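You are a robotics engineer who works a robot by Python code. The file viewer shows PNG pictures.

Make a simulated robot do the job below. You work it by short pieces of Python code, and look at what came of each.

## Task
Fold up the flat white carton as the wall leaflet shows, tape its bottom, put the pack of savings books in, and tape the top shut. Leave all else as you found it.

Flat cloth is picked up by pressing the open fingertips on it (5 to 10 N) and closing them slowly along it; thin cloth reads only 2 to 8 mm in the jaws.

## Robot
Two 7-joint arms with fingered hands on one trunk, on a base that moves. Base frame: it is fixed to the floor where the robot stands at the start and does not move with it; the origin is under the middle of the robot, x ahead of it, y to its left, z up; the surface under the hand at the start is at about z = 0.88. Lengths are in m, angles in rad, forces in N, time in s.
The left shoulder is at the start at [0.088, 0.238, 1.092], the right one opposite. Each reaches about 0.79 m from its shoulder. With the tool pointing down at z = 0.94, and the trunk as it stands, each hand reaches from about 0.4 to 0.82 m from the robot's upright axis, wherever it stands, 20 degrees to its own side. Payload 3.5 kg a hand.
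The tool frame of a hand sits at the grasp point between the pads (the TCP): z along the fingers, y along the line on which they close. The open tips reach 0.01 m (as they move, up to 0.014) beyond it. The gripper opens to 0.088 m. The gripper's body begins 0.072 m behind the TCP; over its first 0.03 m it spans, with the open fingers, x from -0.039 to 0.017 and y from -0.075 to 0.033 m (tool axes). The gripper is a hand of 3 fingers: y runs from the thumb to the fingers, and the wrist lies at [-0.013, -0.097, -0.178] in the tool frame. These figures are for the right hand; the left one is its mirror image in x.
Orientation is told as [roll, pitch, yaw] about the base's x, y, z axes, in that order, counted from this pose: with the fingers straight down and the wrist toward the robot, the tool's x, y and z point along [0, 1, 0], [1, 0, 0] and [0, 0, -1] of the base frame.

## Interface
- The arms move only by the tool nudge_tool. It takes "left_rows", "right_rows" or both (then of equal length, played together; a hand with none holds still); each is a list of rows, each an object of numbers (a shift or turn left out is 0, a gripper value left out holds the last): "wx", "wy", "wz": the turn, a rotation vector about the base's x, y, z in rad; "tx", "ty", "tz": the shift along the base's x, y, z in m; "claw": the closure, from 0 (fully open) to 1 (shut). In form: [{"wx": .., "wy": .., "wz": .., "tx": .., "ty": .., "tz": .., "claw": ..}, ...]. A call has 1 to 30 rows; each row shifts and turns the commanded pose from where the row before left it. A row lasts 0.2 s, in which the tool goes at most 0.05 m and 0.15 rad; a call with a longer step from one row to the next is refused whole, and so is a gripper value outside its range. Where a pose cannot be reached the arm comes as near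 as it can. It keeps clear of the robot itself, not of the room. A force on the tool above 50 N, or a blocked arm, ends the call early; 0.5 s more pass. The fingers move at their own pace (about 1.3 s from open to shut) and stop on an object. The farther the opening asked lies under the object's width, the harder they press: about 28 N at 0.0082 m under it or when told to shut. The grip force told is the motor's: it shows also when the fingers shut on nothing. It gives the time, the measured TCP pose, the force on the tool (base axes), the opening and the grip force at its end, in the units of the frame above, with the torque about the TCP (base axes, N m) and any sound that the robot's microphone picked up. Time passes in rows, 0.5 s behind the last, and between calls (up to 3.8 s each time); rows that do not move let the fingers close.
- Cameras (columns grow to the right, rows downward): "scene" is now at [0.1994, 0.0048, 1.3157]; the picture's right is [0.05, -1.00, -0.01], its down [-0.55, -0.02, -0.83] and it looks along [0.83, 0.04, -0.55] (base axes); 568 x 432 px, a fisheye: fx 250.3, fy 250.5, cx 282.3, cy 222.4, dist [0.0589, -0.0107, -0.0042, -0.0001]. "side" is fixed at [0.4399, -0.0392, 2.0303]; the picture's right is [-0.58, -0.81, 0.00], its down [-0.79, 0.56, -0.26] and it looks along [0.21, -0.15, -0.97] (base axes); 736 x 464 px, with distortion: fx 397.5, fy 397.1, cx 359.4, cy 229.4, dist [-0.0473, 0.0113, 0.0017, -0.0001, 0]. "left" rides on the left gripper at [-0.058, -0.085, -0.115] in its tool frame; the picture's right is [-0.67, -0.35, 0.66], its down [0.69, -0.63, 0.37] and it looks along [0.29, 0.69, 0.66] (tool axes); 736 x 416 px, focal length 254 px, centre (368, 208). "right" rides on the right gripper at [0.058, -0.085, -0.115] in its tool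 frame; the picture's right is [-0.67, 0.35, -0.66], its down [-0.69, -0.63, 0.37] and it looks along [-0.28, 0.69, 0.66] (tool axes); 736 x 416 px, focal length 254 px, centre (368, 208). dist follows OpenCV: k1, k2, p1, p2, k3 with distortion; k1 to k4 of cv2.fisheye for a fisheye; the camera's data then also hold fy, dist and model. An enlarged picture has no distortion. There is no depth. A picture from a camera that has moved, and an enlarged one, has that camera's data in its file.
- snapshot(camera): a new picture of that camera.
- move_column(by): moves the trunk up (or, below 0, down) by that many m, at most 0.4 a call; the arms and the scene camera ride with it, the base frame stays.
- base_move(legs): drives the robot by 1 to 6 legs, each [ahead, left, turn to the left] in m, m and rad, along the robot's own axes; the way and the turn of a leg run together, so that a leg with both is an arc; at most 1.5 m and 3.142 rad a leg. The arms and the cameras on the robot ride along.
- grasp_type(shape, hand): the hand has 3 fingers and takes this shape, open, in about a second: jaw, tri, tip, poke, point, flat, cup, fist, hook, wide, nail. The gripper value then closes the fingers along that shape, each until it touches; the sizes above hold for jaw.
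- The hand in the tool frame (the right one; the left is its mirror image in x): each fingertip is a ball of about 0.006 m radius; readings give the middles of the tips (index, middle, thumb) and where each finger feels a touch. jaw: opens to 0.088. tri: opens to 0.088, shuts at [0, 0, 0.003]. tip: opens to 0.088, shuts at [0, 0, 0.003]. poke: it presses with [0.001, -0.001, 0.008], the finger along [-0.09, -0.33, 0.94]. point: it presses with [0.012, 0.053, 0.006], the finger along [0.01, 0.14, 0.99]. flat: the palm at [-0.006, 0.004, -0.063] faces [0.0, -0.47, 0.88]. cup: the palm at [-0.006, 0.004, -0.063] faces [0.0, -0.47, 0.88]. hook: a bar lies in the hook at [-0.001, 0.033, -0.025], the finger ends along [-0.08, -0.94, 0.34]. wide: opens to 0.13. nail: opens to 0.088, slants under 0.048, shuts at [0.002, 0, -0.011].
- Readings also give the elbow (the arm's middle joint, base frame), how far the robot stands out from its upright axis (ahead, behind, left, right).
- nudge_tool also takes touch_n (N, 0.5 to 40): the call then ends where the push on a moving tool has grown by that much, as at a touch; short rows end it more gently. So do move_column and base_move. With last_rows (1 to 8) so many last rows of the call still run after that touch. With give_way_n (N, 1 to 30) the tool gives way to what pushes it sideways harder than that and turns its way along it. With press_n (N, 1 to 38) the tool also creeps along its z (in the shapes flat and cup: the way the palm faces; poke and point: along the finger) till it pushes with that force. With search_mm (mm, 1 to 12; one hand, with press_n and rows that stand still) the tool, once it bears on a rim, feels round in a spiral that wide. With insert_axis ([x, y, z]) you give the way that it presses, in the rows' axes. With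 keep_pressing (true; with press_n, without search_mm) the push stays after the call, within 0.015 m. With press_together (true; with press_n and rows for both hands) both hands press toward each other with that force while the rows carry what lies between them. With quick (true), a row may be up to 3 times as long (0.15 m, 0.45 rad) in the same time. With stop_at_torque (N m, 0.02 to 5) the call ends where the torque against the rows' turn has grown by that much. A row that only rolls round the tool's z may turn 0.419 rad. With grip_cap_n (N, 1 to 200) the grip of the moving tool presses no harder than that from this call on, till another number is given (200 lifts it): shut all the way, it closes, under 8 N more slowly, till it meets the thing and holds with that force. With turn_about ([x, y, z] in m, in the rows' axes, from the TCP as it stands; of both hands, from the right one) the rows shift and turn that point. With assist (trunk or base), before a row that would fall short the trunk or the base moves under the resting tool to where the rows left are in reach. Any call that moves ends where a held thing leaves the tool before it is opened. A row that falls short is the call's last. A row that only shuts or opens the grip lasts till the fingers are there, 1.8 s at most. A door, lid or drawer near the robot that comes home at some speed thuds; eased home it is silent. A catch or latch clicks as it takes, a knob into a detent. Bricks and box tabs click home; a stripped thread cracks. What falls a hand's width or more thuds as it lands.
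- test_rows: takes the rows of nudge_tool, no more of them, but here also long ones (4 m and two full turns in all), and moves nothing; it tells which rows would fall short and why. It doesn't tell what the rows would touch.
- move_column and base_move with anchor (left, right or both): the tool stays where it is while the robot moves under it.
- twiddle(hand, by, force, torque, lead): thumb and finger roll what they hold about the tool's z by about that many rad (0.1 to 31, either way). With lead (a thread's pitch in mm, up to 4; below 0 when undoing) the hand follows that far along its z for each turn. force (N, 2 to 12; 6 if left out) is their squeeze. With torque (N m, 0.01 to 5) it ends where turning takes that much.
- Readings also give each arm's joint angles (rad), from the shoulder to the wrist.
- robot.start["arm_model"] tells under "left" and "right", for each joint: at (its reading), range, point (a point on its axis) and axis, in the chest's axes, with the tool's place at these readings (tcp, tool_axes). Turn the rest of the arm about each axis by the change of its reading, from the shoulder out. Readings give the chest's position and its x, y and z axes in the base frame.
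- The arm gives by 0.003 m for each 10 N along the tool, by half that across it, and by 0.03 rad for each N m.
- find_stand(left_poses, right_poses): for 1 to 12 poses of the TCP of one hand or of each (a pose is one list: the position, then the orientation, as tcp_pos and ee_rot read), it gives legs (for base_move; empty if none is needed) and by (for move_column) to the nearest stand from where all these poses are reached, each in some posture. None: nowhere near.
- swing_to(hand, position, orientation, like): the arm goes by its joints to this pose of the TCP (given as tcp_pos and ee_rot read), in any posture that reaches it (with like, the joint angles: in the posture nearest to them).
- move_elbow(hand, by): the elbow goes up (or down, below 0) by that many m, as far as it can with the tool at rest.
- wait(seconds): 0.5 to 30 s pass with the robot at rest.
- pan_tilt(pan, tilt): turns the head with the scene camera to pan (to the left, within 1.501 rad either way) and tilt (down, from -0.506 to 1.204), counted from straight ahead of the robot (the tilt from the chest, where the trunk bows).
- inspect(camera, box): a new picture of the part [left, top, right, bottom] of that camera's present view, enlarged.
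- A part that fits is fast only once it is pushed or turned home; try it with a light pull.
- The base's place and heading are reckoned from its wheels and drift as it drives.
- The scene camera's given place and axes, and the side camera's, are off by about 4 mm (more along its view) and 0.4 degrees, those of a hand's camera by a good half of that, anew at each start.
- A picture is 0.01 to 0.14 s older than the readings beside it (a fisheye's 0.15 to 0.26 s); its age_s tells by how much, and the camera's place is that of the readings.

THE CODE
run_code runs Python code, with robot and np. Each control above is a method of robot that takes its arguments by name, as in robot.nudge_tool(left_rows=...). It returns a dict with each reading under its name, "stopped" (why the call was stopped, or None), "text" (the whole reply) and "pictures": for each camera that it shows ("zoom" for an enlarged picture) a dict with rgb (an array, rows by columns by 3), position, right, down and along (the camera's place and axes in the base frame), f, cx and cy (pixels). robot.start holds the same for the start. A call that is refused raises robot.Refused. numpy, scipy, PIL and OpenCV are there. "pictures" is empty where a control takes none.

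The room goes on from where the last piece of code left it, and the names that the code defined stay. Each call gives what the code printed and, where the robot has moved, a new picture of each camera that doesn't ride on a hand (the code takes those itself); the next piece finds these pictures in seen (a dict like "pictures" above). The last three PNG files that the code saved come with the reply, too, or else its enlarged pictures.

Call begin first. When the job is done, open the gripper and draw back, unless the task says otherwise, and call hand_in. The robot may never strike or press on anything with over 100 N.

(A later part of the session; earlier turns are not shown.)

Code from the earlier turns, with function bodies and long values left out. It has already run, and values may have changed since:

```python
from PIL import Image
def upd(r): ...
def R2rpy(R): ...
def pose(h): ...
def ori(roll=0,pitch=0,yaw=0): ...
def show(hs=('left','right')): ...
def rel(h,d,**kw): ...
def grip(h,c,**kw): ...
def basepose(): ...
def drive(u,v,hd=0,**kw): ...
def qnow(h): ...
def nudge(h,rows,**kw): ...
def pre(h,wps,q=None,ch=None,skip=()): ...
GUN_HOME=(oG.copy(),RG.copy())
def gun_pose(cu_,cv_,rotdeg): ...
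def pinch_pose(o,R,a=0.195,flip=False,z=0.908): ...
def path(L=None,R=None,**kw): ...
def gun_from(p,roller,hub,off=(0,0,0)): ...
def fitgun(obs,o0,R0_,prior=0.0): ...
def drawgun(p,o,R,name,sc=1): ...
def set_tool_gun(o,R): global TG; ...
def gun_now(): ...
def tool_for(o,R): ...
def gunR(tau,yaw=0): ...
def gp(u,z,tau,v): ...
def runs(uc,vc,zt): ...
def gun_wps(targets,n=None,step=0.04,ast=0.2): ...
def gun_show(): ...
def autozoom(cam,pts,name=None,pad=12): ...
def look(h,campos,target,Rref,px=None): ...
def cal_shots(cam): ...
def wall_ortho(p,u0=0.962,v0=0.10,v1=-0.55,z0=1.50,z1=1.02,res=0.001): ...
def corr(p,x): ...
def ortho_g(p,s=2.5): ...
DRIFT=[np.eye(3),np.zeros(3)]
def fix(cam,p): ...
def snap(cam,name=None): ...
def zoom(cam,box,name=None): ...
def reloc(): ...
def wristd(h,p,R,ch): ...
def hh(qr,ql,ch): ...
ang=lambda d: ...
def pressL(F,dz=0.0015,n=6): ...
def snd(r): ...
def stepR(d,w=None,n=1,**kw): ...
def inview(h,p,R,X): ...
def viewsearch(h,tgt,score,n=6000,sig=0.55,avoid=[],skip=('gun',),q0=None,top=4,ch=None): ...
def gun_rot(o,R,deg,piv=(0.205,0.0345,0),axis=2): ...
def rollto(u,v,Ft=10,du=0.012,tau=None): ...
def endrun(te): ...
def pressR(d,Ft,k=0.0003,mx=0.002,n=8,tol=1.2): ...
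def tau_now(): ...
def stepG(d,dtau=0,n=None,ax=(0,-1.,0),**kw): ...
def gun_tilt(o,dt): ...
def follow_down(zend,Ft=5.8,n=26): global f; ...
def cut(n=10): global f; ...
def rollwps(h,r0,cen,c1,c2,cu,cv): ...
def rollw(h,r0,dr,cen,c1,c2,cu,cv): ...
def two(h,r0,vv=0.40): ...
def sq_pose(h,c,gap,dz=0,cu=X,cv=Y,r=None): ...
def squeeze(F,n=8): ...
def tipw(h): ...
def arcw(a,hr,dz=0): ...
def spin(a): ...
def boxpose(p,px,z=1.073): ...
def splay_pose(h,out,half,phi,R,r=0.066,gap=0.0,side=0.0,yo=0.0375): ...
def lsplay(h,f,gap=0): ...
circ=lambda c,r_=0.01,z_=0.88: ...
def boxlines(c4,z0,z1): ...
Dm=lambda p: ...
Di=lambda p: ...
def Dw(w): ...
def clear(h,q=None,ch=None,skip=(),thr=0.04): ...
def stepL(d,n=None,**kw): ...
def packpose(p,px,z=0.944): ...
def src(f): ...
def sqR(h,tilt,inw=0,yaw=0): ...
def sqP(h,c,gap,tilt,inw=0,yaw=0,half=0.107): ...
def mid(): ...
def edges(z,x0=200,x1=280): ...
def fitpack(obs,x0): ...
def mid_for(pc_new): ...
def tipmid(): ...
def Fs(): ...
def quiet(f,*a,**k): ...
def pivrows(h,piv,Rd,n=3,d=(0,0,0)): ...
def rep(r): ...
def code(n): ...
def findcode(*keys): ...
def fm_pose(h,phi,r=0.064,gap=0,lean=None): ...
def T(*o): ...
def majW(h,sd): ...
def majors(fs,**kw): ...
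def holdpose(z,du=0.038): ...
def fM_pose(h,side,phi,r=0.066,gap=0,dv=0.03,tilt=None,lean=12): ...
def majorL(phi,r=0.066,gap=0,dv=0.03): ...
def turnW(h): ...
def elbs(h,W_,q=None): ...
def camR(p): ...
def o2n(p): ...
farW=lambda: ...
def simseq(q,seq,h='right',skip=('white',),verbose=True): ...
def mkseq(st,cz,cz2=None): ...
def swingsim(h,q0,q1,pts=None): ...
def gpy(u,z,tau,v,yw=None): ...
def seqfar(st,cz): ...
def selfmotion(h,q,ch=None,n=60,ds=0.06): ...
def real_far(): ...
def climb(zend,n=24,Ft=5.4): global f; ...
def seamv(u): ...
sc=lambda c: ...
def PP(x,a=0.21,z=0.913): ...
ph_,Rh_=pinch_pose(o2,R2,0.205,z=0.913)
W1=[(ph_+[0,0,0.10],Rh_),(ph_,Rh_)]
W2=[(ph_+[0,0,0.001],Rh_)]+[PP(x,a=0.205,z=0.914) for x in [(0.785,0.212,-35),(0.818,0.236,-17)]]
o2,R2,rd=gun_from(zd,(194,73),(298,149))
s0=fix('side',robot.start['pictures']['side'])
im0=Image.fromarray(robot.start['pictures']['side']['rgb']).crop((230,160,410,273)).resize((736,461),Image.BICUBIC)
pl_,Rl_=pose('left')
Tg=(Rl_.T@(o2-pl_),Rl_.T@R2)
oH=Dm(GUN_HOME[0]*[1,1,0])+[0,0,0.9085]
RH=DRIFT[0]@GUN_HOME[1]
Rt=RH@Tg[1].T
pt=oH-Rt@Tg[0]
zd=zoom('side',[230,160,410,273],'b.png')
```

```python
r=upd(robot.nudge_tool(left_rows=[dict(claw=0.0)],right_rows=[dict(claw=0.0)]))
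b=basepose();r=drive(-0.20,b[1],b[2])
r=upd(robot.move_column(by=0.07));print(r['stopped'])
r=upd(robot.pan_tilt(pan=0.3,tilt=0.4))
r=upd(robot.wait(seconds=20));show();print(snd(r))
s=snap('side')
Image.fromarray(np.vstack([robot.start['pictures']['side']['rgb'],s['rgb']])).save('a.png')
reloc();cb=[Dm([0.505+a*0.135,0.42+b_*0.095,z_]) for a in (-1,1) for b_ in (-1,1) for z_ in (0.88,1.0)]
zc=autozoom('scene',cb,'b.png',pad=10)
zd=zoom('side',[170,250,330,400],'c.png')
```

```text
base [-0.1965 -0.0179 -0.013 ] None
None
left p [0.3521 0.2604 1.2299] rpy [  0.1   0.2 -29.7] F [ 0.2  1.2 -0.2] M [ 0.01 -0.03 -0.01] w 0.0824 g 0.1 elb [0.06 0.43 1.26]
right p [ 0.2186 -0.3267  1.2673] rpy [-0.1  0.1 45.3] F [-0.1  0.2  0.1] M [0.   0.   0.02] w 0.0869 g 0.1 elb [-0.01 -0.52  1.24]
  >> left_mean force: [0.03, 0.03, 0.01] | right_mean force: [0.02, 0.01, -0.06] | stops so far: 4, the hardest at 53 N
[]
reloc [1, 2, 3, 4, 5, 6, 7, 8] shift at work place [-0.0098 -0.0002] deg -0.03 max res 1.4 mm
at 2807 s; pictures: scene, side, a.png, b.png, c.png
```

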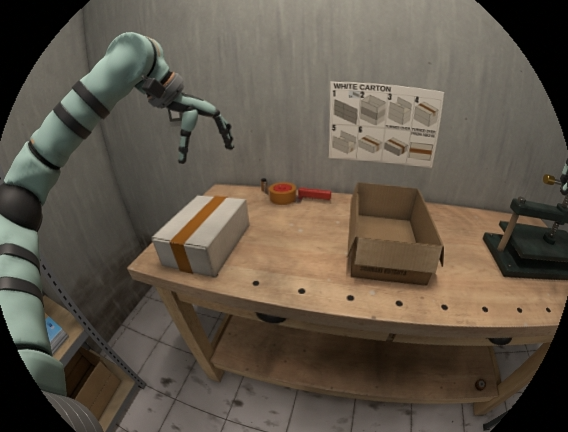

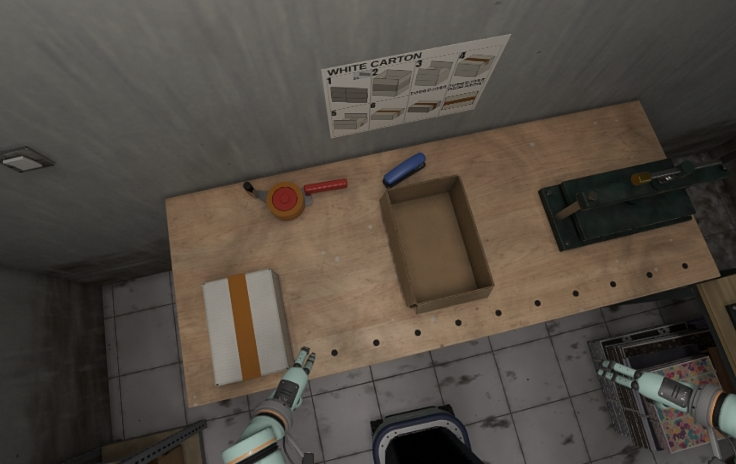

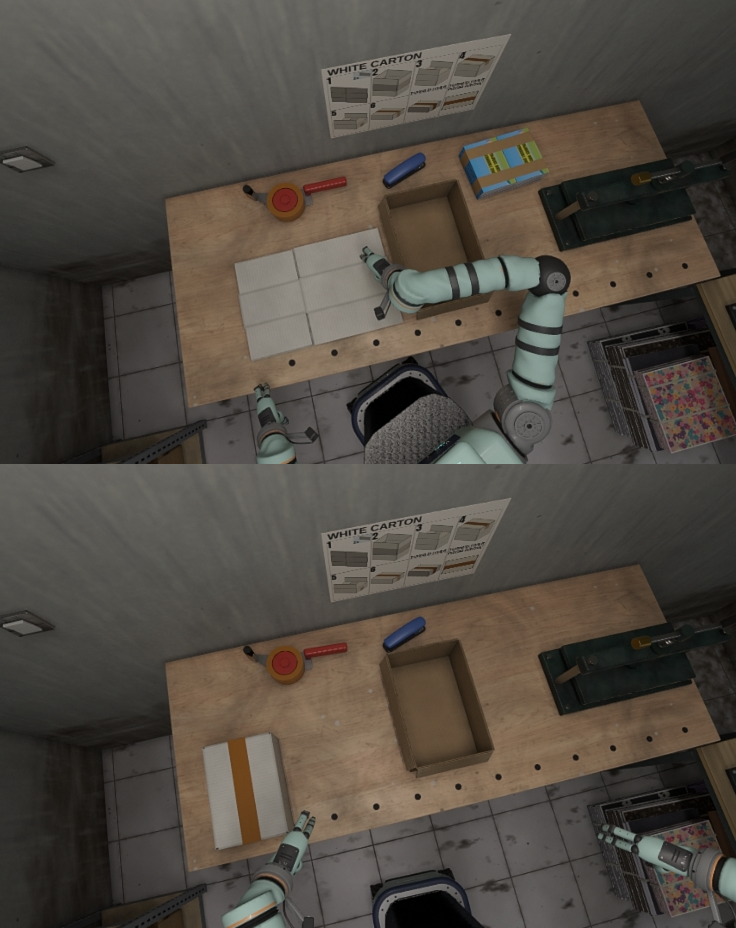

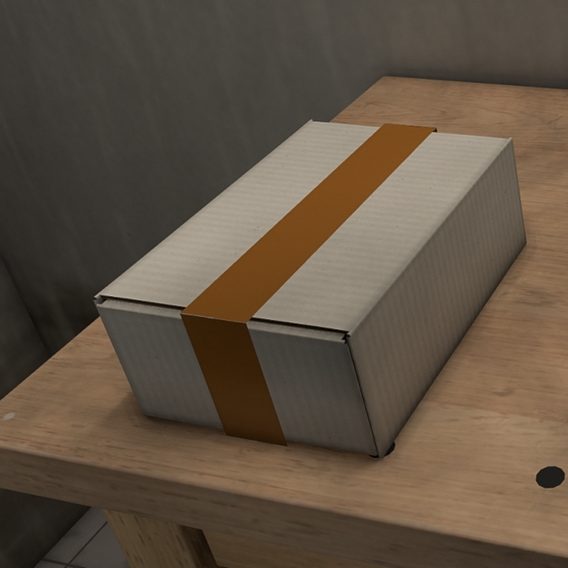

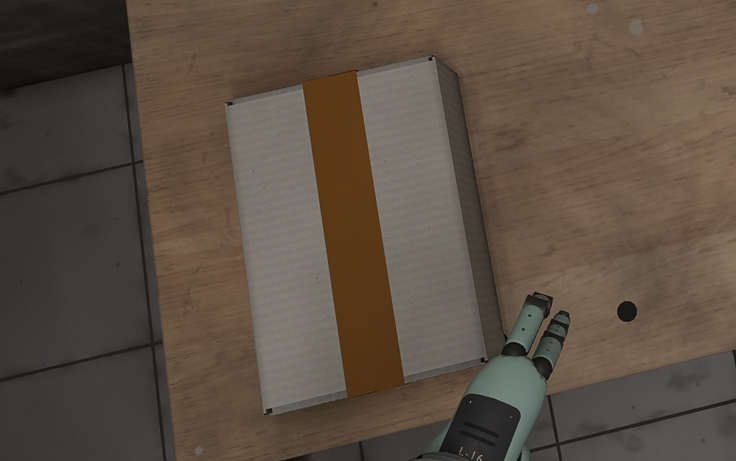

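```python
from PIL import Image
r1 = robot.snapshot(camera="scene")
r2 = robot.snapshot(camera="side")
for n, r in (("scene", r1), ("side", r2)):
    p = list(r["pictures"].values())[0]
    im = Image.fromarray(np.asarray(p["rgb"]).astype(np.uint8))
    im = im.resize((im.width*2, im.height*2), Image.LANCZOS)
    im.save(f"final_{n}.png")
print(r1["text"][:1500])
```

```text
taken
at 2807 s; pictures: final_scene.png, final_side.png
```

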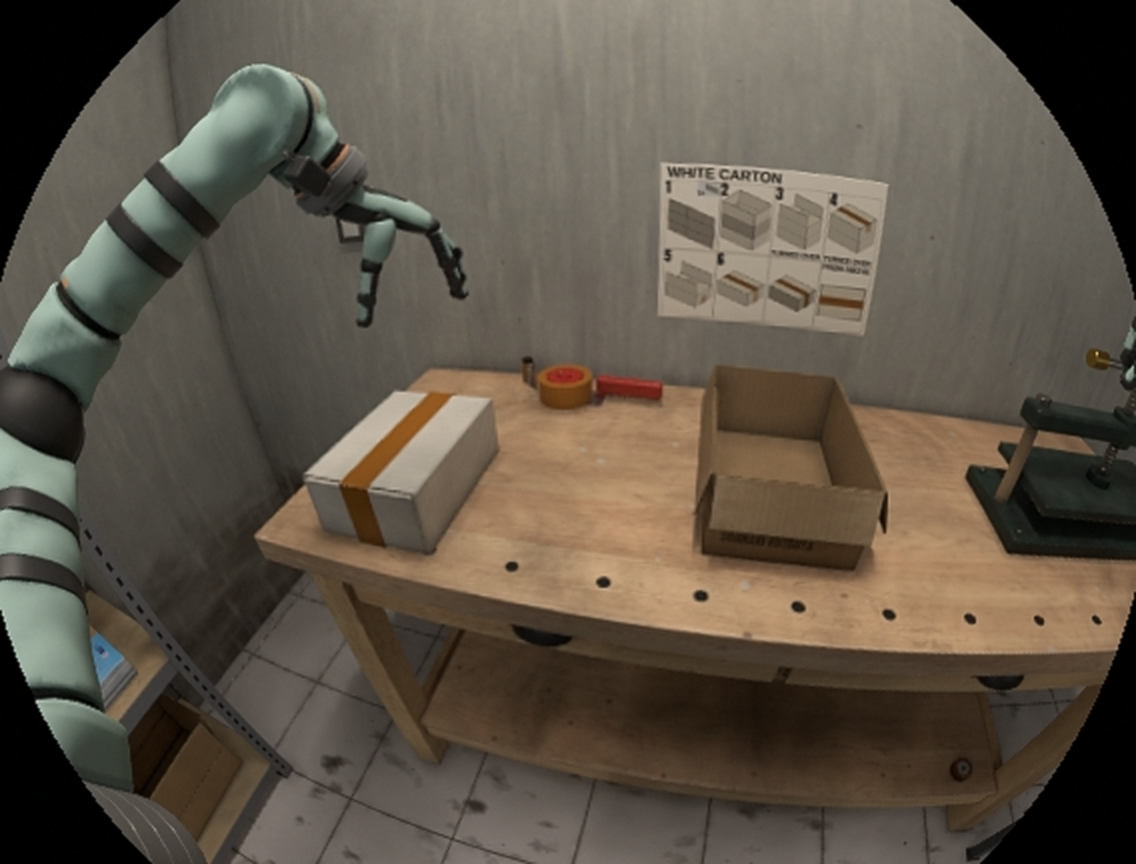

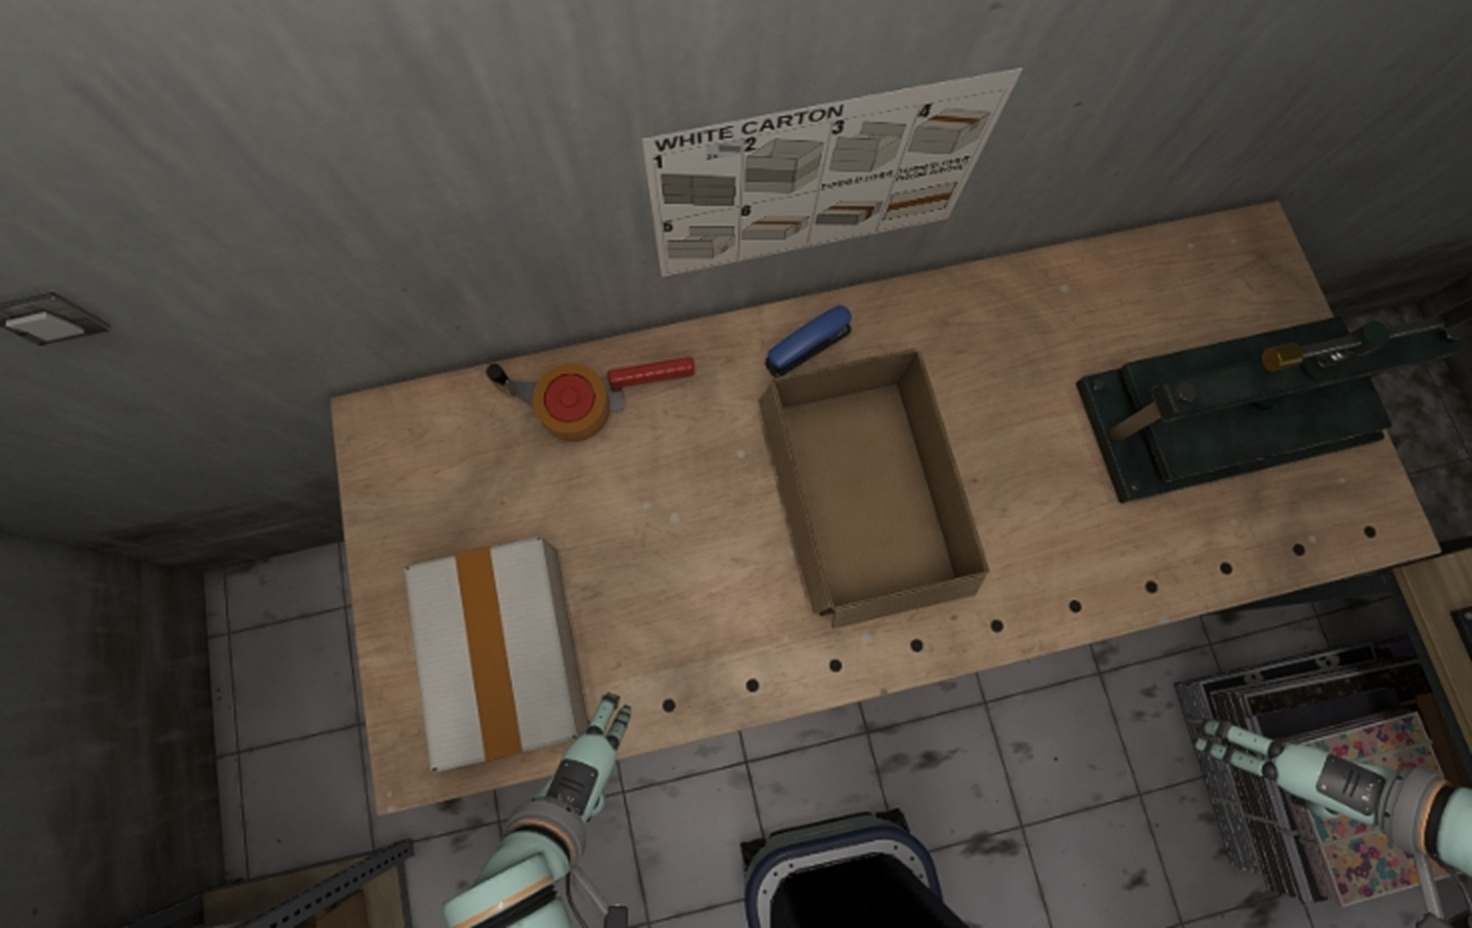

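Request:
hand_in()

```text
Handed in.
```

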